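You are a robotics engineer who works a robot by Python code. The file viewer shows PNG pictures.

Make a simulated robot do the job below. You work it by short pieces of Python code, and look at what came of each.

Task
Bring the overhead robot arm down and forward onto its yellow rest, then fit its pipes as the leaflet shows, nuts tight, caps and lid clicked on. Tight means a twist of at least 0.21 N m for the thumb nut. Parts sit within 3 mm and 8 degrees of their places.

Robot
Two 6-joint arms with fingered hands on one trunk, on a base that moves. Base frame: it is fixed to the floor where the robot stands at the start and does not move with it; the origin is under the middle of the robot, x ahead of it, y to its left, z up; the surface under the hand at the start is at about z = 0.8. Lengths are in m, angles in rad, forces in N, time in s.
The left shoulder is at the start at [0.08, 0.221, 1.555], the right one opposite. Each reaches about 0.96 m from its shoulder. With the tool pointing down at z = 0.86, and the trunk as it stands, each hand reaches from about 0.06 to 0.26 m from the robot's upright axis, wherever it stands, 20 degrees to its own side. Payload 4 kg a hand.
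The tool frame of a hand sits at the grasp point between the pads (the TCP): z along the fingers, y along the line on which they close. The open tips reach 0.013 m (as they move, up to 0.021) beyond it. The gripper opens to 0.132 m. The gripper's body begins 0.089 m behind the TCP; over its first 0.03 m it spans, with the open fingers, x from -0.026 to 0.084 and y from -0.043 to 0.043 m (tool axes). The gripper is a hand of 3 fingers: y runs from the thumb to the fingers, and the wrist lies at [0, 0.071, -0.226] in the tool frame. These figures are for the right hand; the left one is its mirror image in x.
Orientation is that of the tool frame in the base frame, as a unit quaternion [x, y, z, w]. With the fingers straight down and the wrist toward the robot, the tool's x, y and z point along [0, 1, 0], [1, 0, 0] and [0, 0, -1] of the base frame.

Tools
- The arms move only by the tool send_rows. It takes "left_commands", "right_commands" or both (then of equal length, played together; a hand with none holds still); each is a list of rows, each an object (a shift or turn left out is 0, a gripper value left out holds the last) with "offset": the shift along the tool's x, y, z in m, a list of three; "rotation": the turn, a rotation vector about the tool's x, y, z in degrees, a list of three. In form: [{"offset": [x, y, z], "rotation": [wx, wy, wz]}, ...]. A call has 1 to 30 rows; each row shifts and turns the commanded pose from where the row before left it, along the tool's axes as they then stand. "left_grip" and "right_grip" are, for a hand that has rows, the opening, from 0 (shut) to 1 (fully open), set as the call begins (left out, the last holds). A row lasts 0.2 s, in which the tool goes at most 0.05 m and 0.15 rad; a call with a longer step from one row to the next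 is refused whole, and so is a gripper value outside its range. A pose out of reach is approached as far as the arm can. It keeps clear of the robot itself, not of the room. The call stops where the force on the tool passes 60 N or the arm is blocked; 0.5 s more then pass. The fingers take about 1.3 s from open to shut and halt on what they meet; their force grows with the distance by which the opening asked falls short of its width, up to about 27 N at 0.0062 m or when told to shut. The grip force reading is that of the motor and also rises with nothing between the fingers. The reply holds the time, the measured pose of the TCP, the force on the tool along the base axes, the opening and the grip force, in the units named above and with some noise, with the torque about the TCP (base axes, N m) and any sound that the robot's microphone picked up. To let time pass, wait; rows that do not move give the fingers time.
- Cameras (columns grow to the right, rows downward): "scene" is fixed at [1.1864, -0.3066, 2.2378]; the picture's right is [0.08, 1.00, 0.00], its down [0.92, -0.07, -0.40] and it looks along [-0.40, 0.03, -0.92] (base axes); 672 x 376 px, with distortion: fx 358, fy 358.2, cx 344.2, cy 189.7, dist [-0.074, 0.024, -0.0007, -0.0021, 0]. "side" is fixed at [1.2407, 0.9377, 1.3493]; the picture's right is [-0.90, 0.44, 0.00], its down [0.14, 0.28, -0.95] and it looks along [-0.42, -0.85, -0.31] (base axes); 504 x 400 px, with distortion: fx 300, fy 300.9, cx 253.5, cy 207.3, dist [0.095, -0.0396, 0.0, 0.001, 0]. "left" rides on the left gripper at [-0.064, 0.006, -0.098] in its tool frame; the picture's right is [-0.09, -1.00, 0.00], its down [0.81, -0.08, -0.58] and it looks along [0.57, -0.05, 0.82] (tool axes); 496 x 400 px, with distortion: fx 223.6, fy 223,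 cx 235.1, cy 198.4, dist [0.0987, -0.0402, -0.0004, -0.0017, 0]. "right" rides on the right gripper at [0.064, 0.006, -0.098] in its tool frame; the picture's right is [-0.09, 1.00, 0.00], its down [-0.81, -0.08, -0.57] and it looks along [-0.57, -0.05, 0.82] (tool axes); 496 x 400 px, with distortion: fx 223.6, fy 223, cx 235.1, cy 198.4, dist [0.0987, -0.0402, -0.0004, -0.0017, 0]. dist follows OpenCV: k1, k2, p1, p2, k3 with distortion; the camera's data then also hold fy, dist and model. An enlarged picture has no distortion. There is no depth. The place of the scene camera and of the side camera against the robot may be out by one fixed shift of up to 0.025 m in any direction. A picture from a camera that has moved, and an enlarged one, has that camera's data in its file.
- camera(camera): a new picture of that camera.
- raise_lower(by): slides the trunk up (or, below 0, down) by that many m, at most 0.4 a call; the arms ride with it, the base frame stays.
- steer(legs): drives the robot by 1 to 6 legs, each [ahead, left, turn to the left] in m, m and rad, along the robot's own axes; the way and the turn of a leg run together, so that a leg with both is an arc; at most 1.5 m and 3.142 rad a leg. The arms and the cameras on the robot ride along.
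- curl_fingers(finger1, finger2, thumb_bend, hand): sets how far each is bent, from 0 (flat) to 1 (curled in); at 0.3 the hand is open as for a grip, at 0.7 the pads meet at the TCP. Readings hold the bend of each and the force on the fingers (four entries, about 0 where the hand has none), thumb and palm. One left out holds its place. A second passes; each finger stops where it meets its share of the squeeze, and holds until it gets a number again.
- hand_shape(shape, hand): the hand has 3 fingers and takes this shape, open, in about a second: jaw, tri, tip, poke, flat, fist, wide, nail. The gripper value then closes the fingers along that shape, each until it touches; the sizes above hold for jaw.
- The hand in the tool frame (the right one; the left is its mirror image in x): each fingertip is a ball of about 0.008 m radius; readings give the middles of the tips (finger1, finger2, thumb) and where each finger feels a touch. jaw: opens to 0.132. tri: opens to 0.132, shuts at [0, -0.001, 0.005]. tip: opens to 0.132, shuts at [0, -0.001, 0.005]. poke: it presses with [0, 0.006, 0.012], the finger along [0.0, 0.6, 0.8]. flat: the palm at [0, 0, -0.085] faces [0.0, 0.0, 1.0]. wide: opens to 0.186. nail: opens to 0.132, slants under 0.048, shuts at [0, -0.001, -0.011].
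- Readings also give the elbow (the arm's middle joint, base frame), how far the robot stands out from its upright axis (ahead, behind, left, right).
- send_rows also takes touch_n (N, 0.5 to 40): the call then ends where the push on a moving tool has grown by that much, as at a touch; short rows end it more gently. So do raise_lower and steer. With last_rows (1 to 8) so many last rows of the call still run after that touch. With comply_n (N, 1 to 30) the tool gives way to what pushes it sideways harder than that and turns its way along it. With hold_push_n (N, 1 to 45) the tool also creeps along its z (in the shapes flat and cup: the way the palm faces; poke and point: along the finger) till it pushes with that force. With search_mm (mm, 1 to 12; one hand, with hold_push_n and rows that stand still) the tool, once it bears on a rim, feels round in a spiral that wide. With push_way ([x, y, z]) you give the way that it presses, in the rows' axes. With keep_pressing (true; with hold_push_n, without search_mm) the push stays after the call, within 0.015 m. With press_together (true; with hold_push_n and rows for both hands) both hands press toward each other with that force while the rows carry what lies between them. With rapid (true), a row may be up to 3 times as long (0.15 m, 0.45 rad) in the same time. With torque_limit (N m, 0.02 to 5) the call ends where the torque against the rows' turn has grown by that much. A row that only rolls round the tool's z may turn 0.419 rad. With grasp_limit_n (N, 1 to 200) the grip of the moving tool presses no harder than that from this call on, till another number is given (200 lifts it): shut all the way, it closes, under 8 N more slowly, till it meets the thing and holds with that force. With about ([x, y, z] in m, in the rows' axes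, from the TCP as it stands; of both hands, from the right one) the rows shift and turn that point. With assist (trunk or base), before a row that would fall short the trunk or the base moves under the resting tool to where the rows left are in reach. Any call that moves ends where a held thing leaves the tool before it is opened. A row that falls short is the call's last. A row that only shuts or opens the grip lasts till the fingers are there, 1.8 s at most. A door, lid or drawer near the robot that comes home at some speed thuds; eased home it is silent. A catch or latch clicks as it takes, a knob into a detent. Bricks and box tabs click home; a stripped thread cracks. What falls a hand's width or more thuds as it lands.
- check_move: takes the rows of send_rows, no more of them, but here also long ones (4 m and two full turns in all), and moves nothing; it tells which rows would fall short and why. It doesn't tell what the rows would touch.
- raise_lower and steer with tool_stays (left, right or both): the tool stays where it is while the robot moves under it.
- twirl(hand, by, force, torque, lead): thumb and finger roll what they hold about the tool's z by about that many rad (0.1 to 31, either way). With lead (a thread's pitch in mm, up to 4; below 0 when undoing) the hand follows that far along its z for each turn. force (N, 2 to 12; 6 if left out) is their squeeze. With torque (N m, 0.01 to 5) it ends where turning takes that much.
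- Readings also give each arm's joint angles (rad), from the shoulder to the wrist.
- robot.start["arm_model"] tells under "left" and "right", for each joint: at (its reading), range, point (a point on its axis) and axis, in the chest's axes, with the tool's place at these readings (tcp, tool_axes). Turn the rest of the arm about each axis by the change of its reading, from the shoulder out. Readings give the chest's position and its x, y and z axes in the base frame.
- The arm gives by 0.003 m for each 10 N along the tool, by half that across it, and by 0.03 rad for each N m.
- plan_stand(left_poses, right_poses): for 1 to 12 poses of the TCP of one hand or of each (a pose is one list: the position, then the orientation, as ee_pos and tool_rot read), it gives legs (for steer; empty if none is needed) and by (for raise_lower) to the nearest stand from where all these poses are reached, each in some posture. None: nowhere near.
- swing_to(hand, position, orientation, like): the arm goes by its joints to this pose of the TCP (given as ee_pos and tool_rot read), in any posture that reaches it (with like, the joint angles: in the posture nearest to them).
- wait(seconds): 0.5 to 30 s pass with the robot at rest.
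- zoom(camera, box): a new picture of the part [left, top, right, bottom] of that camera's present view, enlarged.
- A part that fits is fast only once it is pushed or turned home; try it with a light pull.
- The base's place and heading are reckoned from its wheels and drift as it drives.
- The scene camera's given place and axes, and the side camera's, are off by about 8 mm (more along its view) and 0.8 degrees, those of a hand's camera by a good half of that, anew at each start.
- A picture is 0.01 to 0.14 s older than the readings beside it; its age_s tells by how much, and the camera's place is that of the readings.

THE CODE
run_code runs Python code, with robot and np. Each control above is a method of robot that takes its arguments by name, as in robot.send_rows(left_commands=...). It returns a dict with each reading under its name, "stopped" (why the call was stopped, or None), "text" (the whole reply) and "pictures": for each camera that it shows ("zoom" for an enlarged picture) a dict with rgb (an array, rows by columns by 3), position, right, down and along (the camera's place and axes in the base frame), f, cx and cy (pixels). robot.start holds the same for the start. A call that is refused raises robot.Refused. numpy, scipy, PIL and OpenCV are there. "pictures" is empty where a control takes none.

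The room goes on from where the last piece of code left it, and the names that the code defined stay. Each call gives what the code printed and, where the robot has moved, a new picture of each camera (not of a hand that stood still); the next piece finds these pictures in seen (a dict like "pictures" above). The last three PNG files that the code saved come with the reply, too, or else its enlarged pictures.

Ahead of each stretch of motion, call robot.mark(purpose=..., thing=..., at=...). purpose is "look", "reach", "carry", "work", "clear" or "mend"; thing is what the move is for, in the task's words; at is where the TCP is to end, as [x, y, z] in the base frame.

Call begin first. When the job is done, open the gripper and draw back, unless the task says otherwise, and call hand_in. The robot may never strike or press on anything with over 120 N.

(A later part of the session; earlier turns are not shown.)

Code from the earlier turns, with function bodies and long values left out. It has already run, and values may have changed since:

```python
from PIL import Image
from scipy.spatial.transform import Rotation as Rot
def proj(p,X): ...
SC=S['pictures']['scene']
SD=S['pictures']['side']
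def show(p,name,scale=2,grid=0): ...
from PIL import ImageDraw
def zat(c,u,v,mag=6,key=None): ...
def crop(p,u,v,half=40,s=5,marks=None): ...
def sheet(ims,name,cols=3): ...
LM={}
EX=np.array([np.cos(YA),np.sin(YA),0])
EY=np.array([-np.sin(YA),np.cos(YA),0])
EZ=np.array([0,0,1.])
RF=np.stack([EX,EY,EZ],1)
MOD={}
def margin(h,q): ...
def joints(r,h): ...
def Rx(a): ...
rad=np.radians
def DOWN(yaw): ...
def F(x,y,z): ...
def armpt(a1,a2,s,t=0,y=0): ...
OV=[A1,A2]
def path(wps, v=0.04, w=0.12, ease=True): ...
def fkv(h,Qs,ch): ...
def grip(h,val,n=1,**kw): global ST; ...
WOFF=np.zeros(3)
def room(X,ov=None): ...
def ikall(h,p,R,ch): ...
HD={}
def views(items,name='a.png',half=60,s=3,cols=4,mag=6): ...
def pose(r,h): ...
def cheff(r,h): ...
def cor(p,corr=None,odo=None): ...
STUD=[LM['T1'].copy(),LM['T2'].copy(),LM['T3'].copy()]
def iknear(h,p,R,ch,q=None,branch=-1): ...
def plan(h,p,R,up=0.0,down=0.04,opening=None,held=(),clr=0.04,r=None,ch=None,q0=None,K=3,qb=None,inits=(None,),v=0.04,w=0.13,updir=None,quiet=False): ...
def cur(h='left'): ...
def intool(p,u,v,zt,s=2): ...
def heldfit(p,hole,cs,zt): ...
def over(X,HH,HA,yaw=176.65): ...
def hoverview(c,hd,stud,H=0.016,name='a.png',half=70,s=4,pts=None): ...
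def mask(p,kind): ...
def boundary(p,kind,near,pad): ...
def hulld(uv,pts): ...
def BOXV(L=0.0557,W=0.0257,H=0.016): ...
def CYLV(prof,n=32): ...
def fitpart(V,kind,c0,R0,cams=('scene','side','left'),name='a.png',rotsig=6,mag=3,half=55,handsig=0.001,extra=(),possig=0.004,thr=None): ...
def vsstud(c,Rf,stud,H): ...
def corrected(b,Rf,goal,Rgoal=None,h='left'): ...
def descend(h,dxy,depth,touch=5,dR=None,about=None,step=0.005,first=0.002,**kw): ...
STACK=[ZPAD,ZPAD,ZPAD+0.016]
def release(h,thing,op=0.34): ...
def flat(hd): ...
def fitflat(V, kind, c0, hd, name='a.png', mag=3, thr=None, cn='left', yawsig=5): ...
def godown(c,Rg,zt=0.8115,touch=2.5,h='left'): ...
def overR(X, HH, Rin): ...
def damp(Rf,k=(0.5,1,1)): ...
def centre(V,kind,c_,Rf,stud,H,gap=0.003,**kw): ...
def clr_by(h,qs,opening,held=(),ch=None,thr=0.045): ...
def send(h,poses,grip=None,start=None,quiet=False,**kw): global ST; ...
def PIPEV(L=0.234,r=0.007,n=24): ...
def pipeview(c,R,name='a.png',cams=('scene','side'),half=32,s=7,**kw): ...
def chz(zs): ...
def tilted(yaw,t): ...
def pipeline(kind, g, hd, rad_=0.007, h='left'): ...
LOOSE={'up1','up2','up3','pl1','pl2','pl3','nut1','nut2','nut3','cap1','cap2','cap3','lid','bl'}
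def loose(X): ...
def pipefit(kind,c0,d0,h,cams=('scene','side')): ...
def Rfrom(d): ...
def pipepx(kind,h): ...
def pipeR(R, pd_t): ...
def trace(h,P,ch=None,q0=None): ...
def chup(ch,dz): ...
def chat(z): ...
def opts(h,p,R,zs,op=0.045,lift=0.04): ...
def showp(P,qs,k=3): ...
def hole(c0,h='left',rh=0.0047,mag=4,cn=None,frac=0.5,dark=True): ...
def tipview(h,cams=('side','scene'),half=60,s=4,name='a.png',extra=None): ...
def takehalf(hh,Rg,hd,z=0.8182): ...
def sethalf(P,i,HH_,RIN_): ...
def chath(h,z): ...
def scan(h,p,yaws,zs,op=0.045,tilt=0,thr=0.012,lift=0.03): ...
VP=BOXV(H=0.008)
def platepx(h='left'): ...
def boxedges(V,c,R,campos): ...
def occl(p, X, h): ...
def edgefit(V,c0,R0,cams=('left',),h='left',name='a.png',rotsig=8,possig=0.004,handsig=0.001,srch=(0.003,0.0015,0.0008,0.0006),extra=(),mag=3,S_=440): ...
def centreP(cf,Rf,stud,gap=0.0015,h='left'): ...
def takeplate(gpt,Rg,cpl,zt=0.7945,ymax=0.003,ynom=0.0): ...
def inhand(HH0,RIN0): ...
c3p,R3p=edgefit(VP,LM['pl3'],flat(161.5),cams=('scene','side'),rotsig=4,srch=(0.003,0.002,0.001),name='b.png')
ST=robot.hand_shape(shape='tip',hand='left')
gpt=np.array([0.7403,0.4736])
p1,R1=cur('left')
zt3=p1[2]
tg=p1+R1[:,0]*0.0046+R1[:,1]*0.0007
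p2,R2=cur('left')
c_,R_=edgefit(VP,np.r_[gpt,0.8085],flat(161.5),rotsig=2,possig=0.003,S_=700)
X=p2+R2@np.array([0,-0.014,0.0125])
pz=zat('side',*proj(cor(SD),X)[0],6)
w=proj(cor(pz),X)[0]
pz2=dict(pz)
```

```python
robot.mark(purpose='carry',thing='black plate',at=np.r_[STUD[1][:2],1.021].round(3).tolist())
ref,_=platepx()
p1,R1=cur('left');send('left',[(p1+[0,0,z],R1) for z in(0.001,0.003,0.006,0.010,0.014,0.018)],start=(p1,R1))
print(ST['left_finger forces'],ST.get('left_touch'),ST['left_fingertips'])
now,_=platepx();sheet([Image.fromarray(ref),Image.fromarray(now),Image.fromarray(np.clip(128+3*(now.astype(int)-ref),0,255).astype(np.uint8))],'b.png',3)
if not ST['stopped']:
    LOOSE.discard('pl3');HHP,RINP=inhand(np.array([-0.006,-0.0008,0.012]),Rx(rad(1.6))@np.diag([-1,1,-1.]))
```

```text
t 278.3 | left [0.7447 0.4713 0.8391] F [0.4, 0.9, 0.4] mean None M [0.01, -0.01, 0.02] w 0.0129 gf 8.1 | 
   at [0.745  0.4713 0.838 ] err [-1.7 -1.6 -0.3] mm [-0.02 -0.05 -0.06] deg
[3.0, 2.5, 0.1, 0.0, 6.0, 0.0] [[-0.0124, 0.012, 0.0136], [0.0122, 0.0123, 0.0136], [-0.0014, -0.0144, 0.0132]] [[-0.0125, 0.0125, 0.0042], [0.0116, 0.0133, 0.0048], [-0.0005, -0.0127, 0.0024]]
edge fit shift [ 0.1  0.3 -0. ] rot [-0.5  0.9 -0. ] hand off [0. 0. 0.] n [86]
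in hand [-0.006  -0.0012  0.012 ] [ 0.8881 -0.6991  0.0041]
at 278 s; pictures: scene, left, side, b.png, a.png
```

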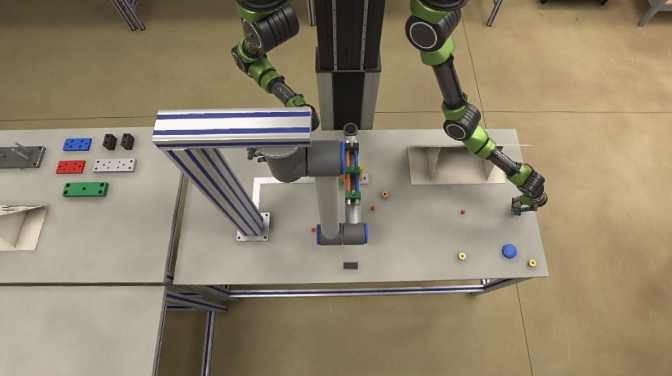

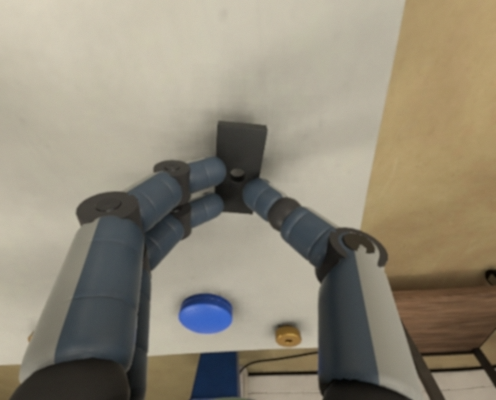

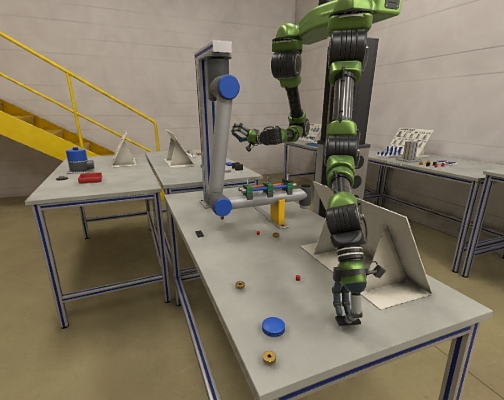

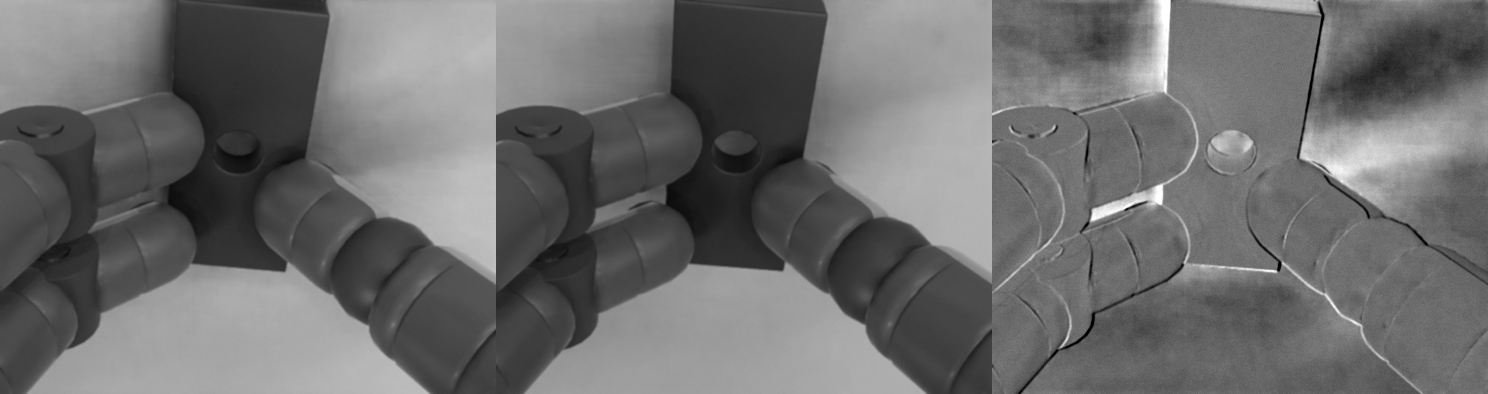

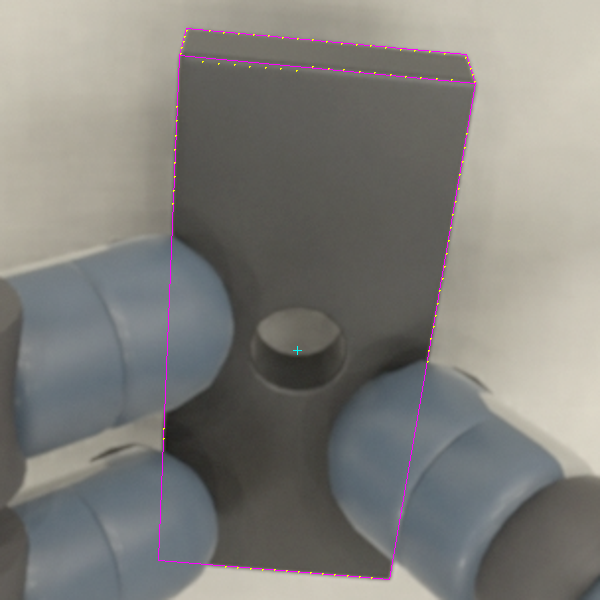

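```python
HP=[((0.010,0,0.016),0.014),((-0.022,0,0.016),0.014)]
pt,Rt=overR(STUD[1]+[0,0,0.008+0.005],HHP,RINP)
P,qs=plan('left',pt,Rt,up=0.0,down=0.01,opening=0.013,held=HP,clr=0.04,qb=np.array([-1.03,-0.34,2.24,-0.58,-1.51,-2.19]),v=0.036,w=0.12,K=4)
cl=clr_by('left',qs,0.013,HP);print(cl);showp(P,qs,2)
good=all(v[0]>0.025 or k=='stud' or v[1]<1 for k,v in cl.items()) and min(margin('left',q).min() for q in qs)>0.05
if good:
    send('left',P);print(ST['left_finger forces'],ST.get('left_touch'))
    p1,R1=cur('left');cf,Rf=edgefit(VP,p1+R1@HHP,R1@RINP,cams=('scene','side','left'),extra=[STUD[1]],rotsig=3,srch=(0.002,0.0012,0.0008),S_=520);b=vsstud(cf,Rf,STUD[1],0.008)
    print('kin vs stud',(RF.T@(p1+R1@HHP-STUD[1])*1000).round(1))
```

```text
rows 24 len 0.79 free (0.008, 0, 'held', 'table') all (0.003, 23, 'held', 'stud') margin [0.84 0.89 0.14 2.29 0.14 0.19] |j6|min 0.79 qend [-1.03 -0.26  2.38 -0.57 -1.7  -2.31] zmax 1.095
{'table': (0.02, 0, 'held'), 'leaflet': (0.037, 4, 'elbow'), 'stud': (0.003, 23, 'held'), 'stack': (0.029, 23, 'held'), 'pipes': (0.036, 23, 'held')}
   [0.745 0.456 0.851] [ 0.95  0.4   0.98 -0.3  -0.79 -2.66] tilt 3 yaw -109
   [0.744 0.398 0.89 ] [ 0.88  0.28  1.29 -0.24 -1.04 -2.74] tilt 7 yaw -113
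   [0.739 0.337 0.924] [ 0.8   0.17  1.54 -0.23 -1.22 -2.8 ] tilt 10 yaw -118
   [0.734 0.274 0.954] [ 0.68  0.06  1.77 -0.25 -1.34 -2.81] tilt 10 yaw -123
   [0.728 0.209 0.979] [ 0.53 -0.05  1.95 -0.29 -1.42 -2.8 ] tilt 10 yaw -129
   [0.72  0.144 1.001] [ 0.36 -0.13  2.1  -0.34 -1.51 -2.77] tilt 11 yaw -135
   [0.711 0.078 1.025] [ 0.15 -0.17  2.21 -0.38 -1.6  -2.73] tilt 11 yaw -142
   [0.701 0.015 1.053] [-0.07 -0.18  2.31 -0.43 -1.72 -2.69] tilt 11 yaw -149
   [ 0.688 -0.047  1.082] [-0.29 -0.16  2.38 -0.49 -1.82 -2.64] tilt 10 yaw -156
   [ 0.665 -0.112  1.095] [-0.54 -0.16  2.42 -0.53 -1.87 -2.56] tilt 8 yaw -164
   [ 0.633 -0.173  1.088] [-0.79 -0.19  2.42 -0.56 -1.82 -2.45] tilt 4 yaw -173
   [ 0.59  -0.225  1.074] [-1.02 -0.24  2.41 -0.57 -1.74 -2.34] tilt 1 yaw 177
   [ 0.589 -0.227  1.06 ] [-1.03 -0.26  2.38 -0.57 -1.7  -2.31] tilt 1 yaw 177
t 284.1 | left [ 0.5851 -0.2251  1.0647] F [-0.2, 0.2, 0.2] mean None M [-0.02, 0.02, 0.0] w 0.0129 gf 8.0 | 
   at [ 0.585  -0.2255  1.0644] err [-3.7  1.3  4.2] mm [-0.33  0.4  -0.22] deg
[2.6, 2.3, 0.0, 0.1, 4.9, 0.1] [[-0.0114, 0.0125, 0.013], [0.0116, 0.0121, 0.0125], [-0.0019, -0.0141, 0.0141]]
edge fit shift [-0.  -0.6  0.8] rot [-0.3 -0.7  0. ] hand off [ 0.2  0.3 -0.9] n [96, 117, 84]
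bottom of hole vs stud tip (F axes) mm [-3.8  0.4 10. ] tilt/yaw deg [-0.6 -0.3 -0.2]
kin vs stud [-3.8  1.  17.2]
at 284 s; pictures: scene, left, side, a.png
```

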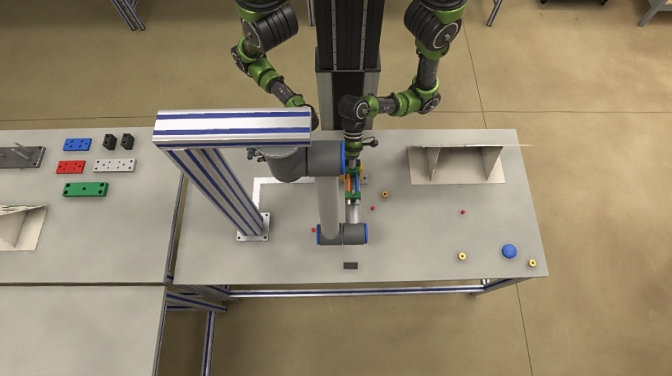

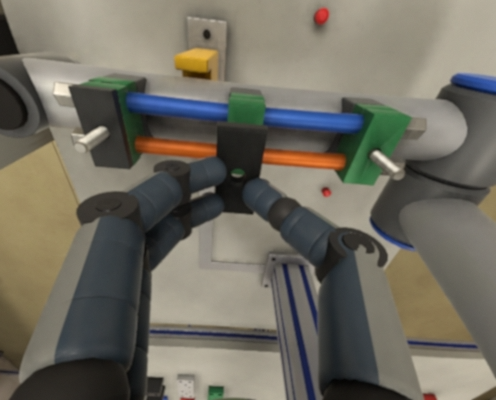

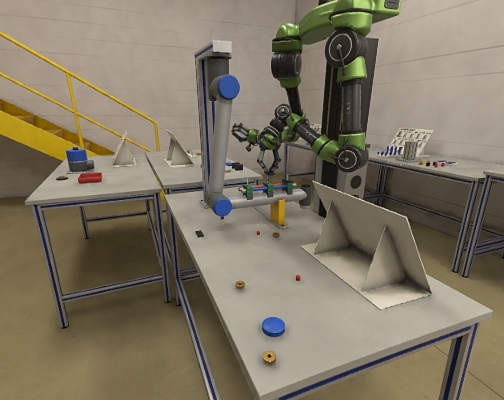

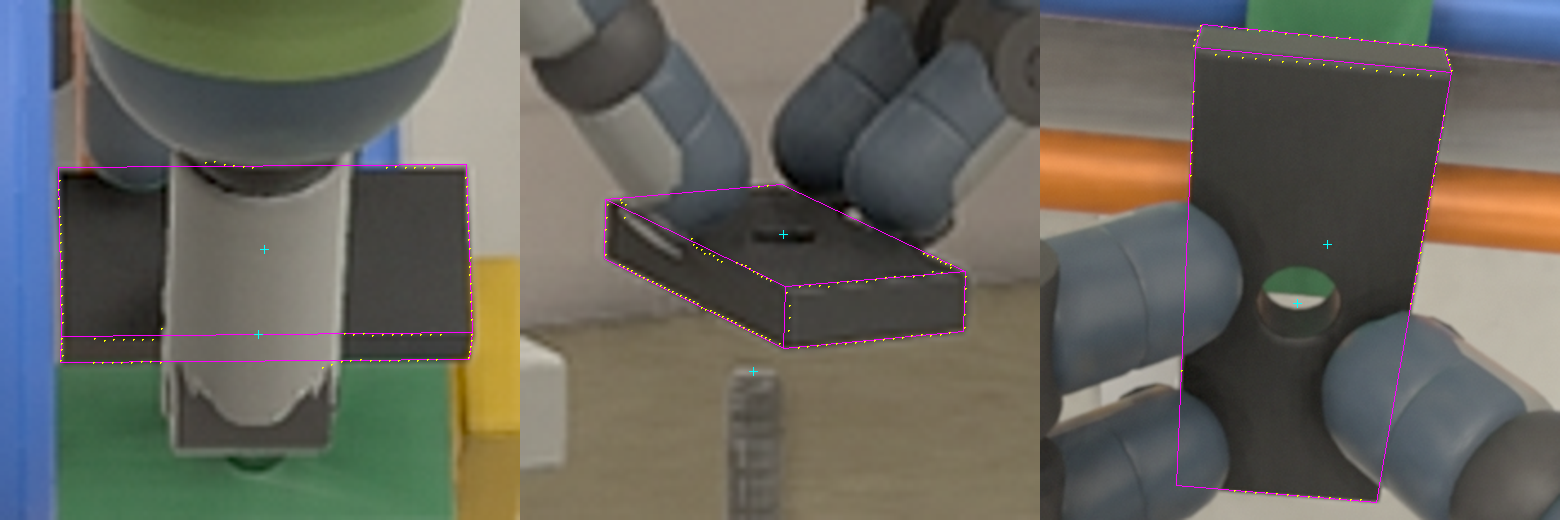

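```python
def setplate(cf,Rf,i):
    cf,Rf,b=centreP(cf,Rf,STUD[i]);e=b-STUD[i]
    if np.linalg.norm(e[:2])>0.0012:print('not centred');return cf,Rf,False
    z0=cur('left')[0][2]
    descend('left',-e*0.8,e[2]+0.034+0.0005,touch=3.5,first=0.0012,step=0.004)
    p1,R1=cur('left');zb=b[2]-(z0-p1[2]);print('plate bottom z',zb,ST['left_finger forces'],ST.get('left_touch'))
    views([('side',np.r_[STUD[i][:2],1.0]),('scene',np.r_[STUD[i][:2],1.0])],half=50,s=5,name='b.png')
    return cf,Rf,zb<1.004
cf,Rf,ok=setplate(cf,Rf,1);print(ok)
```

```text
t 285.3 | left [ 0.59   -0.2257  1.0556] F [-0.7, -0.1, -0.7] mean None M [0.01, 0.0, 0.03] w 0.0129 gf 7.6 | 
   at [ 0.5903 -0.2257  1.0556] err [ 1.4  0.5 -0.3] mm [-0.06 -0.54 -0.15] deg
edge fit shift [-0.1  0.2 -0.5] rot [-0.  -0.1  0.1] hand off [ 0.3  0.1 -0.4] n [99, 115, 85]
bottom of hole vs stud tip (F axes) mm [1.5 0.8 0.7] tilt/yaw deg [-0.1 -0.6 -0. ]
not centred
False
at 285 s; pictures: scene, left, side, a.png
```

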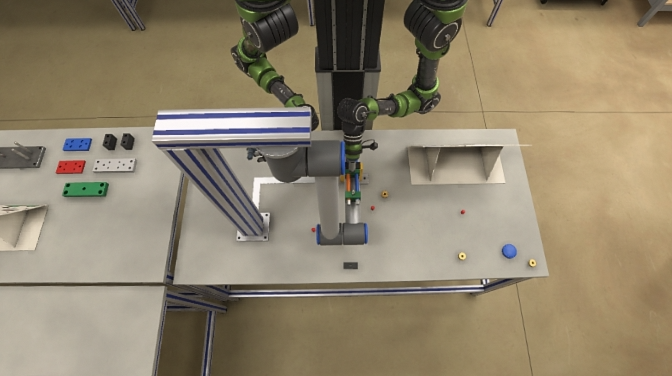

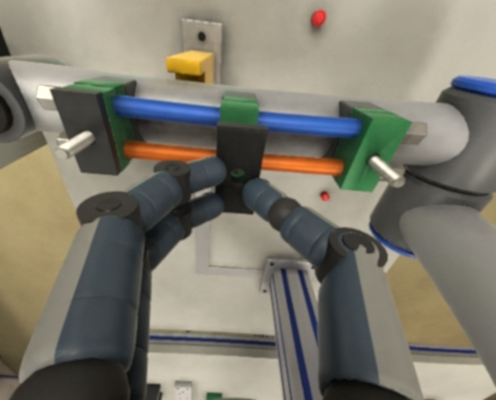

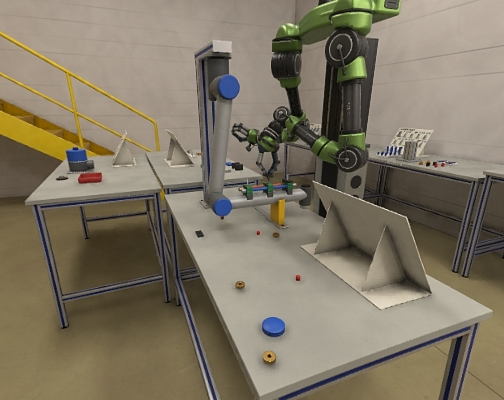

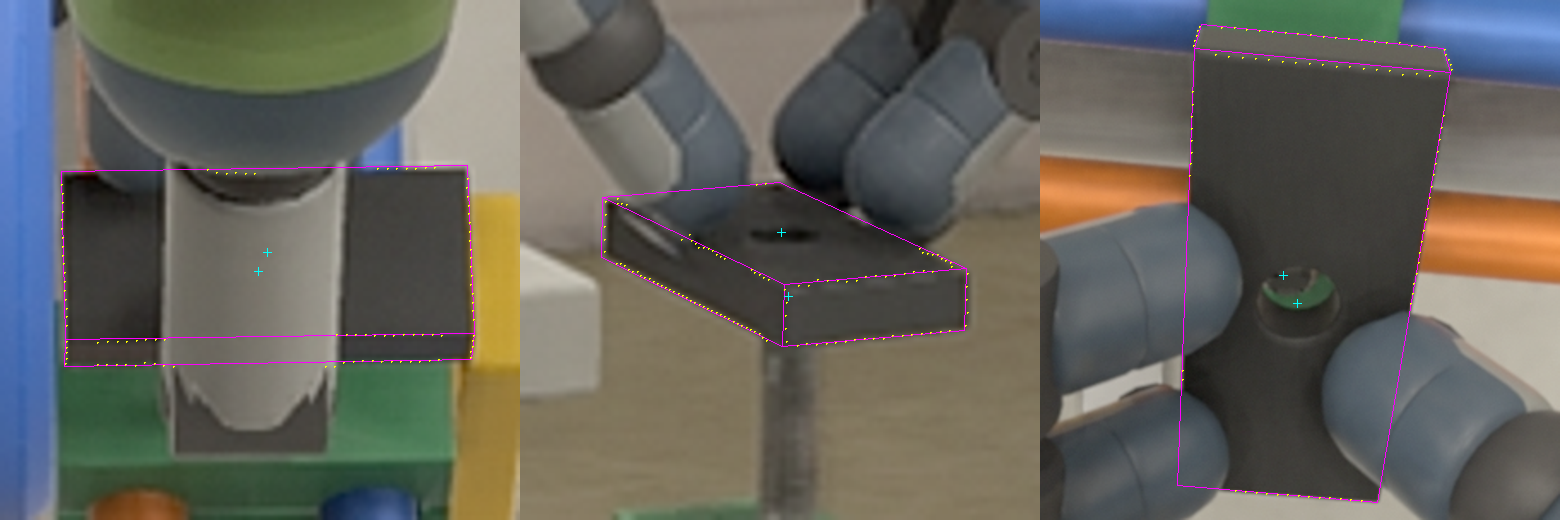

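```python
b=cf-Rf[:,2]*0.008;e=b-STUD[1];z0=cur('left')[0][2]
descend('left',-e*0.9,e[2]+0.034+0.0005,touch=3.5,first=0.0005,step=0.004)
p1,R1=cur('left');zb=b[2]-(z0-p1[2]);print('plate bottom z',zb,ST['left_finger forces'],ST.get('left_touch'))
views([('side',np.r_[STUD[1][:2],1.0]),('scene',np.r_[STUD[1][:2],1.0])],half=50,s=5,name='b.png')
```

```text
t 288.1 | left [ 0.5879 -0.2252  1.0207] F [0.4, 0.1, 2.6] mean None M [0.03, -0.04, -0.01] w 0.0129 gf 7.6 | 
   at [ 0.5872 -0.2275  1.0209] err [-1.7 -1.1  0.5] mm [-0.06 -0.06  0.04] deg
   went down 34.7 mm
plate bottom z 1.0010368727282677 [3.0, 2.5, 0.1, 0.0, 5.9, 0.0] [[-0.0106, 0.0119, 0.0132], [0.0119, 0.0122, 0.0133], [-0.0005, -0.014, 0.013]]
at 288 s; pictures: scene, left, side, b.png
```

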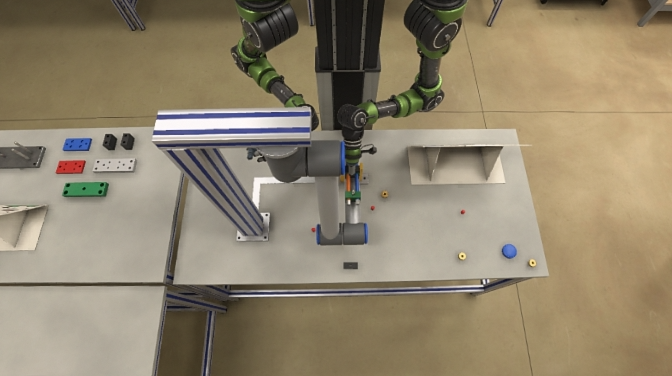

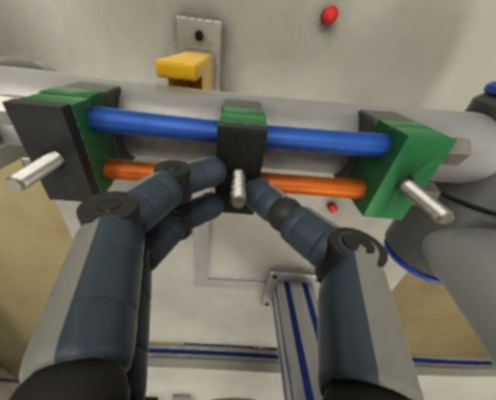

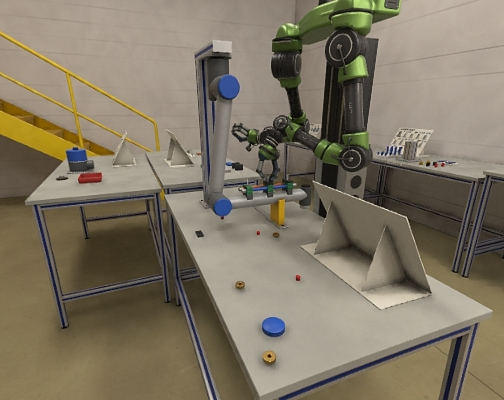

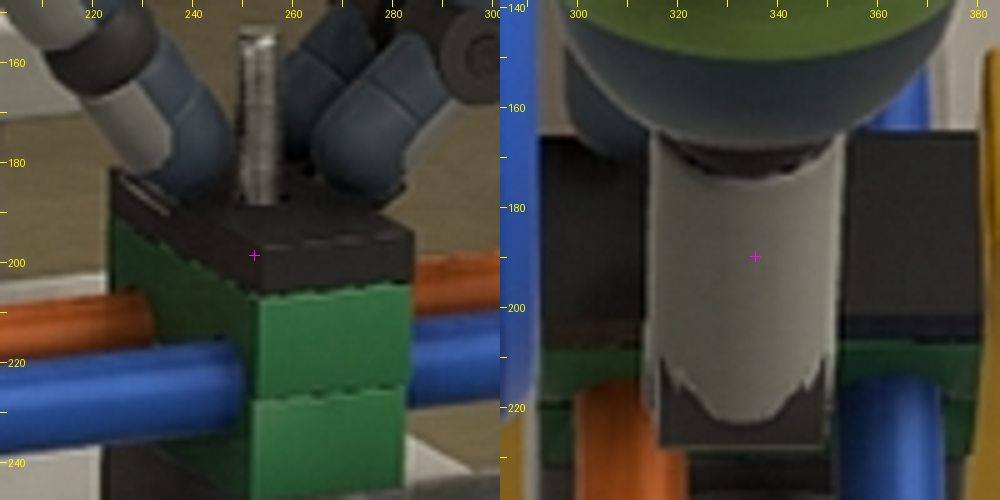

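```python
robot.mark(purpose='clear',thing='black plate',at=(cur('left')[0]+[0,0,0.04]).round(3).tolist())
grip('left',0.034/0.132,n=2)
STACK[1]=1.009
m=MOD['left'];print(m.keys())
p1,R1=cur('left')
x_,R_,Ps,As=fkv('left',joints(ST,'left')[None],cheff(ST,'left'))
Wt=R_[0].T@(Ps[4][0]-x_[0]);At=R_[0].T@As[5][0];print('wrist',Wt,'axis',At,'j6 axis',R_[0].T@As[4][0])
if At[2]<0:At=-At
C=cor(SD);p=zat('side',*proj(C,p1+R1@[0,0.03,-0.16])[0],6);c=cor(p);s=3
im=Image.fromarray((255*(p['rgb']/255.)**0.7).astype(np.uint8)).resize((p['rgb'].shape[1]*s,p['rgb'].shape[0]*s),Image.BICUBIC);d=ImageDraw.Draw(im)
PROF=[(0.0,0.04),(0.02,0.042),(0.035,0.042),(0.05,0.038),(0.06,0.034),(0.07,0.032),(0.085,0.032),(0.095,0.027),(0.11,0.03)]
e1=np.array([1.,0,0]);e2=np.cross(At,e1)
for t,r in PROF:
    ring=[p1+R1@(Wt+t*At+r*(np.cos(a)*e1+np.sin(a)*e2)) for a in np.linspace(0,2*np.pi,37)];uv=(proj(c,ring)+.5)*s;d.line([tuple(q) for q in uv],fill='magenta')
im.crop((300,100,1300,1000)).save('a.png')
# elbow
a1,a2=OV;E0=armpt(a1,a2,0,0,0.051)+WOFF;E1=armpt(a1,a2,0,0,-0.137)+WOFF;print(E0,E1)
ims=[]
for cn,C in(('side',SD),('scene',SC)):
    p=zat(cn,*proj(cor(C),(E0+E1)/2)[0],6);c=cor(p);im=Image.fromarray(p['rgb']).resize((p['rgb'].shape[1]*2,p['rgb'].shape[0]*2),Image.BICUBIC);d=ImageDraw.Draw(im)
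    for t in(0.05,0.5,0.95):
        ring=[E0+(E1-E0)*t+0.043*(np.cos(a)*EX+np.sin(a)*EZ) for a in np.linspace(0,2*np.pi,49)];d.line([tuple(q) for q in (proj(c,ring)+.5)*2],fill='magenta')
    w=(proj(c,(E0+E1)/2)[0]+.5)*2;ims.append(im.crop((w[0]-350,w[1]-250,w[0]+350,w[1]+250)))
sheet(ims,'b.png',2)
```

```text
t 289.3 | left [ 0.5865 -0.2254  1.0193] F [0.2, -0.2, -0.5] mean [-0.01, 0.19, 1.23] M [0.01, 0.01, -0.01] w 0.0343 gf 0.2 ('finger forces', [0.1, 0.0, 0.1, 0.1, 0.0, 0.0]) ('fingertips', [[-0.0124, 0.0247, 0.0067], [0.0123, 0.0249, 0.0061], [0.0007, -0.0276, 0.0051]]) | 
dict_keys(['q0', 'rng', 'P', 'A', 'tcp', 'R'])
wrist [-0.      0.0707 -0.2256] axis [-0.      0.6428 -0.7661] j6 axis [0.6157 0.6037 0.5064]
[ 0.8224 -0.1837  0.9319] [ 0.8115 -0.3714  0.9319]
at 289 s; pictures: scene, left, side, a.png, b.png
```

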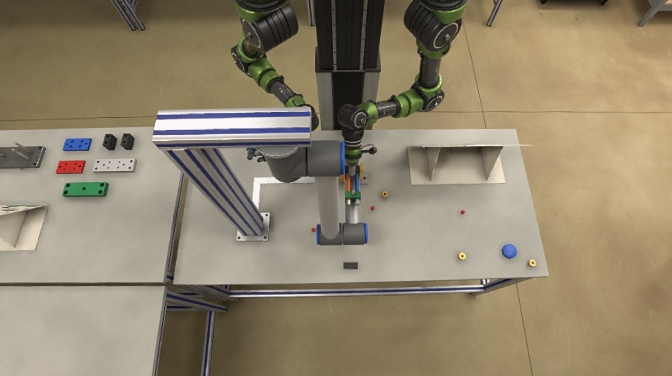

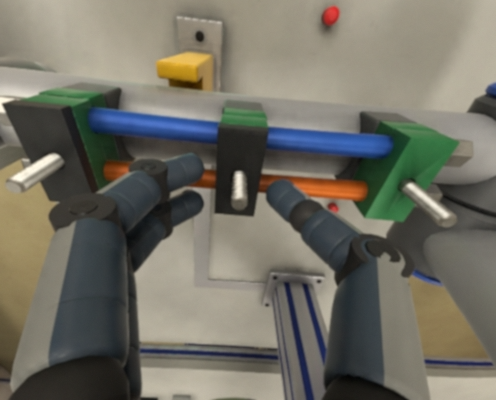

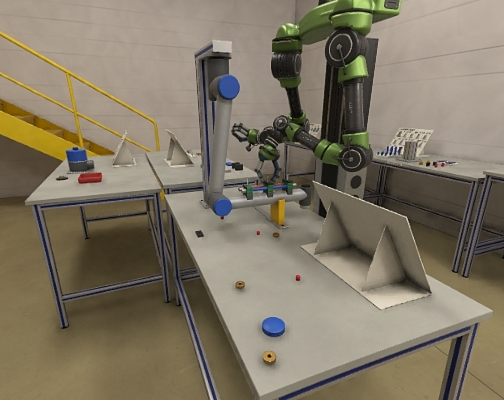

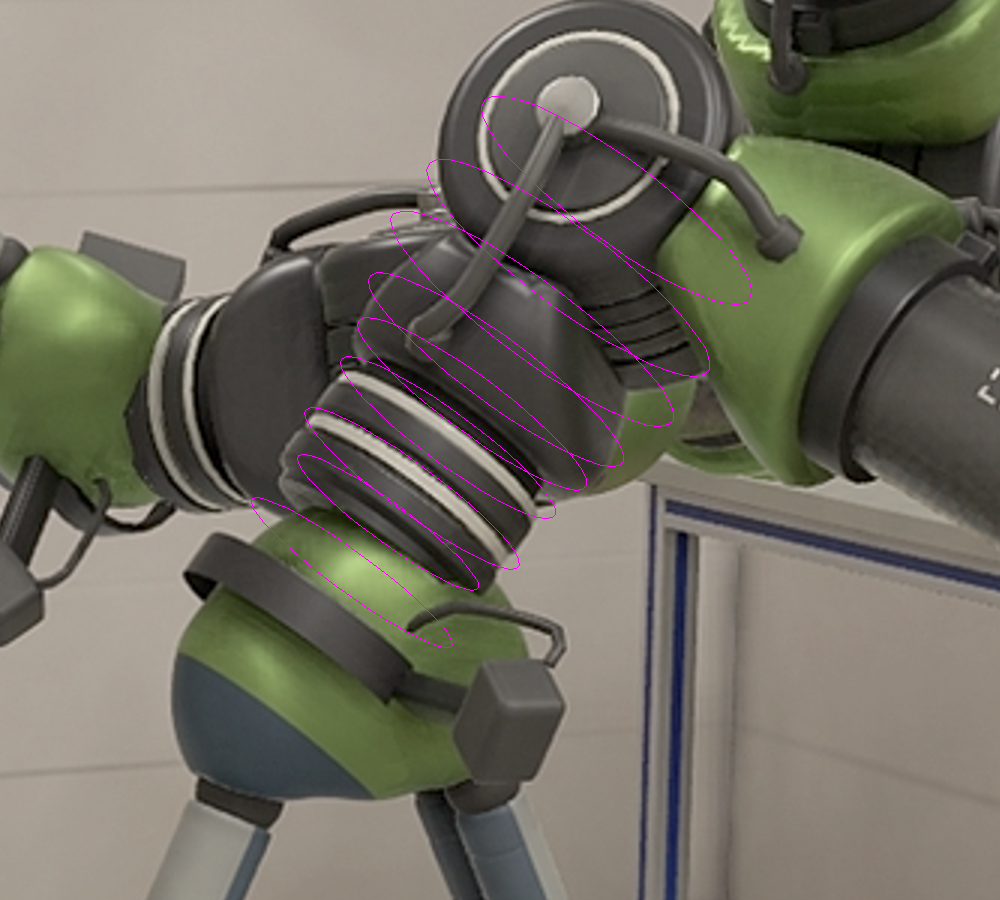

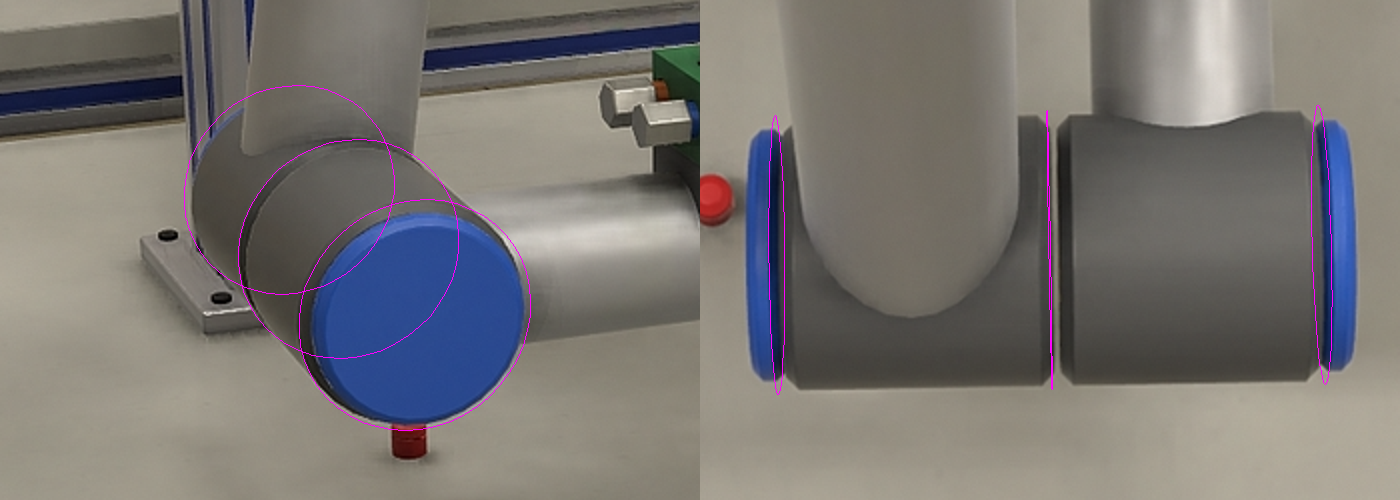

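```python
c2p,R2p=edgefit(VP,LM['pl2'],flat(HD['pl2']),cams=('scene','side'),h=None,rotsig=1.5,srch=(0.002,0.001));print(c2p,np.degrees(Rot.from_matrix(R2p).as_rotvec()))
Rq=tilted(85.1+90,2.0);gq=np.r_[c2p[:2],0.8148]+0.006*Rq[:,0];print(gq)
chN=cheff(ST,'left');zN=ST['chest position'][2];chR=cheff(ST,'right');print(zN)
scan('left',gq,(175.1,),(1.55,1.53,1.51,1.49,1.46,1.42),op=0.034,tilt=2)
for z in(1.53,1.51,1.49):print(z,[q.round(2) for q in ikall('left',gq,Rq,chath('left',z)) if q[4]<0])
P,qs=plan('left',gq+[0.002,0,0.014],Rq,up=0.03,down=0.0,opening=0.034,clr=0.035,qb=np.array([-0.42,0.5,0.7,-0.7,-0.7,-2.5]),v=0.035,w=0.12,K=4)
print(clr_by('left',qs,0.034));showp(P,qs,1)
```

```text
edge fit shift [ 0.1 -0.4 -0.1] rot [ 0.5  1.1 -0. ] hand off [0. 0. 0.] n [145, 175]
[ 0.914  -0.2502  0.8093] [ 1.2335  0.582  85.0515]
[ 0.9135 -0.2562  0.8148]
1.511
left 175.1 z1.53 m0.34/2 j7 -2.4 -16mm wrist-ovup | z1.51 m0.51/2 j7 -2.4 -17mm wrist-ovup | z1.49 m0.50/5 j7 -2.5 -17mm wrist-ovup | z1.46 m0.45/5 j7 -2.6 -17mm wrist-ovup | z1.42 m0.39/5 j7 -2.6 -17mm wrist-ovup
1.53 [array([-0.46,  0.53,  0.59, -0.5 , -0.56, -2.36])]
1.51 [array([-0.46,  0.47,  0.76, -0.43, -0.66, -2.44])]
1.49 [array([-0.46,  0.43,  0.88, -0.39, -0.74, -2.5 ])]
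rows 19 len 0.581 free (-0.014, 40, 'wrist', 'ovup') all (-0.014, 18, 'wrist', 'ovup') margin [0.84 0.86 0.15 2.3  0.27 0.33] |j6|min 0.7 qend [-0.45  0.45  0.83 -0.4  -0.7  -2.48] zmax 1.106
{'table': (0.014, 18, 'finger'), 'ovsh': (0.037, 6, 'wrist'), 'ovup': (-0.014, 18, 'wrist'), 'ovel': (0.012, 18, 'palm'), 'ovfore': (0.028, 18, 'palm'), 'stud': (0.01, 0, 'finger'), 'stack': (0.017, 0, 'finger'), 'loose': (0.01, 18, 'finger'), 'pipes': (0.032, 0, 'finger')}
   [ 0.586 -0.225  1.038] [-1.03 -0.29  2.34 -0.57 -1.64 -2.27] tilt 1 yaw 177
   [ 0.598 -0.228  1.068] [-0.98 -0.24  2.39 -0.54 -1.7  -2.34] tilt 2 yaw 177
   [ 0.623 -0.227  1.091] [-0.87 -0.18  2.42 -0.47 -1.73 -2.42] tilt 4 yaw 178
   [ 0.654 -0.226  1.106] [-0.76 -0.11  2.41 -0.39 -1.74 -2.5 ] tilt 6 yaw 178
   [ 0.687 -0.226  1.105] [-0.67 -0.06  2.34 -0.32 -1.7  -2.55] tilt 7 yaw 178
   [ 0.72  -0.225  1.095] [-0.58 -0.01  2.26 -0.26 -1.65 -2.58] tilt 8 yaw 178
   [ 0.751 -0.223  1.081] [-0.51  0.03  2.17 -0.21 -1.59 -2.6 ] tilt 10 yaw 178
   [ 0.782 -0.221  1.066] [-0.46  0.07  2.07 -0.16 -1.53 -2.62] tilt 11 yaw 179
   [ 0.812 -0.22   1.051] [-0.41  0.12  1.96 -0.14 -1.46 -2.64] tilt 11 yaw 179
   [ 0.843 -0.22   1.036] [-0.38  0.18  1.84 -0.13 -1.4  -2.66] tilt 11 yaw 179
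   [ 0.873 -0.223  1.02 ] [-0.37  0.24  1.71 -0.13 -1.33 -2.67] tilt 10 yaw 180
   [ 0.901 -0.226  1.002] [-0.36  0.3   1.57 -0.14 -1.25 -2.68] tilt 9 yaw 180
   [ 0.928 -0.229  0.981] [-0.35  0.36  1.42 -0.15 -1.16 -2.67] tilt 8 yaw 180
   [ 0.951 -0.231  0.956] [-0.34  0.42  1.25 -0.17 -1.06 -2.67] tilt 7 yaw 180
   [ 0.966 -0.234  0.926] [-0.34  0.48  1.08 -0.21 -0.94 -2.64] tilt 6 yaw 180
   [ 0.963 -0.24   0.893] [-0.37  0.5   0.95 -0.26 -0.84 -2.6 ] tilt 5 yaw 179
   [ 0.946 -0.247  0.864] [-0.4   0.49  0.88 -0.32 -0.77 -2.55] tilt 3 yaw 177
   [ 0.925 -0.254  0.839] [-0.44  0.46  0.84 -0.38 -0.72 -2.5 ] tilt 2 yaw 176
   [ 0.915 -0.256  0.829] [-0.45  0.45  0.83 -0.4  -0.7  -2.48] tilt 2 yaw 175
   [ 0.915 -0.256  0.829] [-0.45  0.45  0.83 -0.4  -0.7  -2.48] tilt 2 yaw 175
at 289 s; pictures: a.png
```

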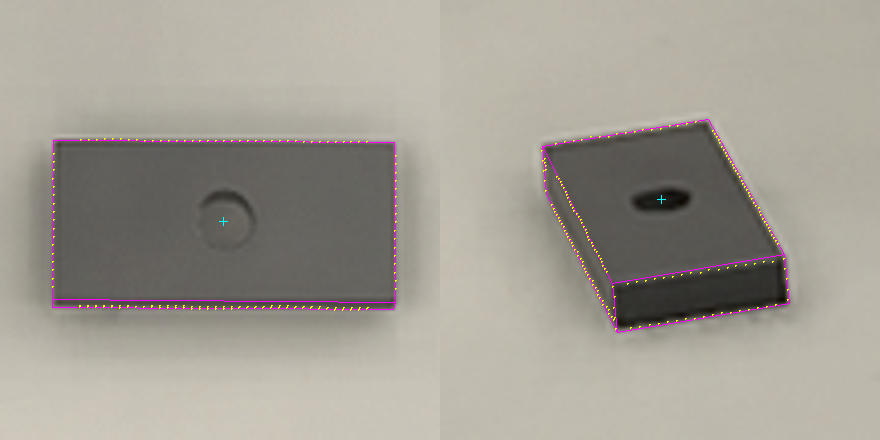

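```python
def realpts(h,q,ch):
    x,R,Ps,As=fkv(h,np.array(q)[None],ch);x=x[0];R=R[0];wr=Ps[4][0];el=Ps[2][0];a6=As[4][0];out={}
    an=np.linspace(0,2*np.pi,24,endpoint=False)
    def rings(c,a,prof):
        u=np.cross(a,[0.3,0.5,0.81]);u/=np.linalg.norm(u);v=np.cross(a,u)
        return np.concatenate([c+t*a+r*(np.cos(an)[:,None]*u+np.sin(an)[:,None]*v) for t,r in prof])
    out['wristcyl']=rings(wr,a6,[(t,0.04) for t in np.linspace(-0.05,0.05,5)])
    out['neck']=rings(wr,R@At,[(0.02,0.042),(0.035,0.042),(0.05,0.038),(0.06,0.034),(0.07,0.031),(0.085,0.031),(0.095,0.029)])
    f=(el-wr)/np.linalg.norm(el-wr);out['fore']=rings(wr,f,[(t,0.047) for t in np.linspace(0.04,0.09,4)]+[(t,0.04) for t in np.linspace(0.1,0.22,5)])
    return out
def realclr(h,q,ch,keys=('ovup','ovel','ovfore','ovsh','stud','post','leaflet')):
    o={}
    for k,X in realpts(h,q,ch).items():
        D=room(X)
        for kk in keys:
            if D[kk].min()<0.03:o[k+'-'+kk]=round(float(D[kk].min())*1000)
    return o
for off in(-0.006,0.006,0.010):
  for yw,t in((175.1,2),(170,2),(175.1,3.5)):
    R_=tilted(yw,t);g=np.r_[c2p[:2],0.8148]-off*R_[:,0]
    q=iknear('left',g,R_,chN,np.array([-0.46,0.47,0.76,-0.43,-0.66,-2.44]));print(off,yw,t,realclr('left',q,chN))
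C=cor(SC);p=zat('scene',*proj(C,[0.80,-0.3,1.1])[0],4);c=cor(p);im=Image.fromarray(p['rgb']).resize((1344,752),Image.BICUBIC);d=ImageDraw.Draw(im)
U0=F(0.763,-0.272,1.4024)+WOFF;U1=armpt(a1,a2,0,0,-0.086)+WOFF
for t in(0.3,0.6,0.75,0.9):
    ring=[U0+(U1-U0)*t+0.034*(np.cos(a)*EX+np.sin(a)*EY) for a in np.linspace(0,2*np.pi,49)];d.line([tuple(q) for q in (proj(c,ring)+.5)*2],fill='magenta')
im.save('a.png')
```

```text
-0.006 175.1 2 {'wristcyl-ovup': -7, 'wristcyl-ovel': 13, 'neck-ovup': 18, 'neck-ovel': 16, 'fore-ovup': 10}
-0.006 170 2 {'wristcyl-ovup': -1, 'wristcyl-ovel': 15, 'neck-ovup': 21, 'neck-ovel': 15, 'fore-ovup': 16}
-0.006 175.1 3.5 {'wristcyl-ovup': -4, 'wristcyl-ovel': 16, 'neck-ovup': 22, 'neck-ovel': 19, 'fore-ovup': 11}
0.006 175.1 2 {'wristcyl-ovup': 3, 'wristcyl-ovel': 13, 'neck-ovup': 28, 'neck-ovel': 16, 'fore-ovup': 21}
0.006 170 2 {'wristcyl-ovup': 10, 'wristcyl-ovel': 16, 'neck-ovel': 16, 'fore-ovup': 27}
0.006 175.1 3.5 {'wristcyl-ovup': 7, 'wristcyl-ovel': 17, 'neck-ovel': 20, 'fore-ovup': 22}
0.01 175.1 2 {'wristcyl-ovup': 7, 'wristcyl-ovel': 14, 'neck-ovel': 16, 'neck-ovfore': 30, 'fore-ovup': 25}
0.01 170 2 {'wristcyl-ovup': 14, 'wristcyl-ovel': 16, 'neck-ovel': 17}
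0.01 175.1 3.5 {'wristcyl-ovup': 10, 'wristcyl-ovel': 17, 'neck-ovel': 20, 'fore-ovup': 25}
at 289 s; pictures: a.png
```

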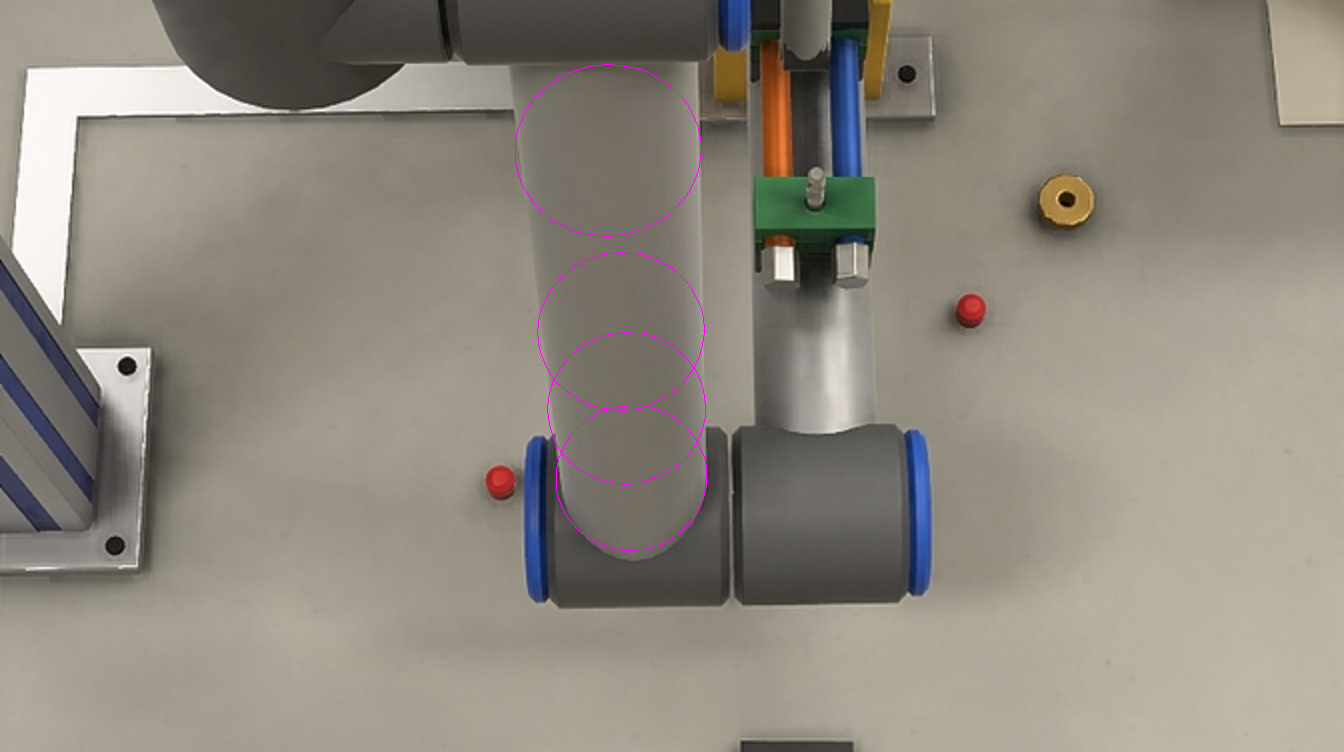

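```python
Rq=tilted(172.5,2.3);gq=np.r_[c2p[:2],0.8195]-0.0095*DOWN(175.1)[:,0];print(gq)
p1,R1=cur('left')
wps=[(p1,R1),(p1+[0.0,0.012,0.025],R1),(np.array([0.64,-0.165,1.065]),tilted(176,4)),(np.array([0.78,-0.135,1.035]),tilted(174,5)),(np.array([0.90,-0.15,0.95]),tilted(173,4)),(np.array([0.93,-0.195,0.865]),tilted(172.5,3)),(gq+[0.003,0.003,0.016],Rq)]
P=path(wps,v=0.04,w=0.12);qs=trace('left',P)
print(len(P),clr_by('left',qs,0.025),np.array([margin('left',q) for q in qs]).min(0).round(2));showp(P,qs,1)
for q in qs[-6:]:print(realclr('left',q,chN))
```

```text
[ 0.9148 -0.2407  0.8195]
16 {'table': (0.021, 15, 'finger'), 'leaflet': (0.045, 9, 'elbow'), 'ovup': (0.005, 15, 'wrist'), 'ovel': (0.012, 12, 'finger'), 'ovfore': (0.029, 15, 'palm'), 'stud': (0.006, 0, 'finger'), 'stack': (0.016, 0, 'finger'), 'loose': (0.014, 15, 'finger'), 'pipes': (0.032, 0, 'finger')} [0.85 0.83 0.14 2.31 0.37 0.07]
   [ 0.587 -0.218  1.038] [-1.02 -0.31  2.35 -0.56 -1.63 -2.28] tilt 1 yaw 176
   [ 0.602 -0.192  1.057] [-0.89 -0.32  2.42 -0.49 -1.64 -2.41] tilt 2 yaw 176
   [ 0.631 -0.17   1.064] [-0.72 -0.29  2.43 -0.39 -1.63 -2.56] tilt 4 yaw 176
   [ 0.665 -0.156  1.063] [-0.58 -0.23  2.38 -0.31 -1.6  -2.68] tilt 4 yaw 176
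   [ 0.701 -0.146  1.057] [-0.47 -0.17  2.31 -0.25 -1.57 -2.77] tilt 4 yaw 175
   [ 0.737 -0.139  1.048] [-0.39 -0.1   2.22 -0.2  -1.53 -2.84] tilt 5 yaw 175
   [ 0.772 -0.135  1.038] [-0.33 -0.03  2.11 -0.16 -1.49 -2.89] tilt 5 yaw 174
   [ 0.807 -0.136  1.024] [-0.3   0.03  1.99 -0.14 -1.43 -2.91] tilt 5 yaw 174
   [ 0.84  -0.138  1.005] [-0.28  0.1   1.86 -0.13 -1.35 -2.93] tilt 5 yaw 174
   [ 0.87  -0.142  0.984] [-0.26  0.16  1.72 -0.12 -1.27 -2.94] tilt 4 yaw 173
   [ 0.895 -0.148  0.957] [-0.26  0.21  1.56 -0.12 -1.16 -2.93] tilt 4 yaw 173
   [ 0.913 -0.159  0.926] [-0.27  0.26  1.41 -0.14 -1.05 -2.91] tilt 4 yaw 173
   [ 0.925 -0.174  0.894] [-0.29  0.31  1.24 -0.16 -0.93 -2.87] tilt 3 yaw 173
   [ 0.93  -0.196  0.864] [-0.33  0.37  1.07 -0.21 -0.82 -2.79] tilt 3 yaw 172
   [ 0.923 -0.225  0.842] [-0.39  0.4   0.95 -0.28 -0.74 -2.68] tilt 2 yaw 172
   [ 0.918 -0.238  0.835] [-0.41  0.41  0.91 -0.31 -0.72 -2.63] tilt 2 yaw 172
   [ 0.918 -0.238  0.835] [-0.41  0.41  0.91 -0.31 -0.72 -2.63] tilt 2 yaw 172
{}
{}
{}
{}
{}
{'wristcyl-ovup': 17}
at 289 s; pictures: none, as the robot has not moved
```

```python
wps=[(p1,R1),(p1+[0.0,0.012,0.025],R1),(np.array([0.64,-0.165,1.062]),tilted(180,4)),(np.array([0.78,-0.135,1.035]),tilted(184,5)),(np.array([0.912,-0.14,0.955]),tilted(183,4)),(np.array([0.943,-0.19,0.868]),tilted(177,3)),(gq+[0.003,0.003,0.016],Rq)]
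P=path(wps,v=0.038,w=0.12);qs=trace('left',P)
cl=clr_by('left',qs,0.025);print(len(P),cl,np.array([margin('left',q) for q in qs]).min(0).round(2))
rc=[realclr('left',q,chN) for q in qs];print([r for r in rc if r])
if cl['ovel'][0]>0.016 and all(min(r.values())>12 for r in rc if r):
    robot.mark(purpose='reach',thing='black plate',at=gq.round(3).tolist())
    send('left',P[:2],start=(p1,R1),quiet=True) if False else None
    send('left',P,start=(p1,R1),grip=0.03/0.132)
    p2,R2=cur('left');c_,R_=edgefit(VP,c2p,flat(85.05),rotsig=1,possig=0.003);print('plate in tool',R2.T@(c_-p2),c_,np.degrees(Rot.from_matrix(R_).as_rotvec()),realclr('left',joints(ST,'left'),cheff(ST,'left')))
    show(zat('scene',*proj(cor(SC),[0.84,-0.26,1.0])[0],6),'b.png',1.5)
```

```text
17 {'table': (0.021, 16, 'finger'), 'ovup': (0.005, 16, 'wrist'), 'ovel': (0.015, 16, 'palm'), 'ovfore': (0.029, 16, 'palm'), 'stud': (0.006, 0, 'finger'), 'stack': (0.016, 0, 'finger'), 'loose': (0.014, 16, 'finger'), 'pipes': (0.032, 0, 'finger')} [0.85 0.84 0.15 2.3  0.36 0.24]
[{'wristcyl-ovup': 30}, {'wristcyl-ovup': 17}]
at 289 s; pictures: none, as the robot has not moved
```

```python
robot.mark(purpose='reach',thing='black plate',at=gq.round(3).tolist())
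send('left',P,start=(p1,R1),grip=0.03/0.132)
p2,R2=cur('left');c_,R_=edgefit(VP,c2p,flat(85.05),rotsig=1,possig=0.003);print('plate in tool',R2.T@(c_-p2),c_,np.degrees(Rot.from_matrix(R_).as_rotvec()),realclr('left',joints(ST,'left'),cheff(ST,'left')))
show(zat('scene',*proj(cor(SC),[0.84,-0.26,1.0])[0],6),'b.png',1.5)
```

```text
t 293.5 | left [ 0.9181 -0.2338  0.8326] F [-0.1, -0.6, -0.2] mean None M [0.03, -0.02, 0.01] w 0.0294 gf 0.0 | 
   at [ 0.9195 -0.2346  0.8327] err [ 1.7  3.1 -2.8] mm [0.3  0.46 0.38] deg
edge fit shift [ 1.   1.1 -0.2] rot [0.9 0.1 0.1] hand off [0. 0. 0.] n [135]
plate in tool [0.015  0.0016 0.0236] [ 0.915  -0.2491  0.8091] [ 0.8516 -0.5978 85.1565] {'wristcyl-ovup': 19}
at 293 s; pictures: scene, left, side, a.png, b.png
```

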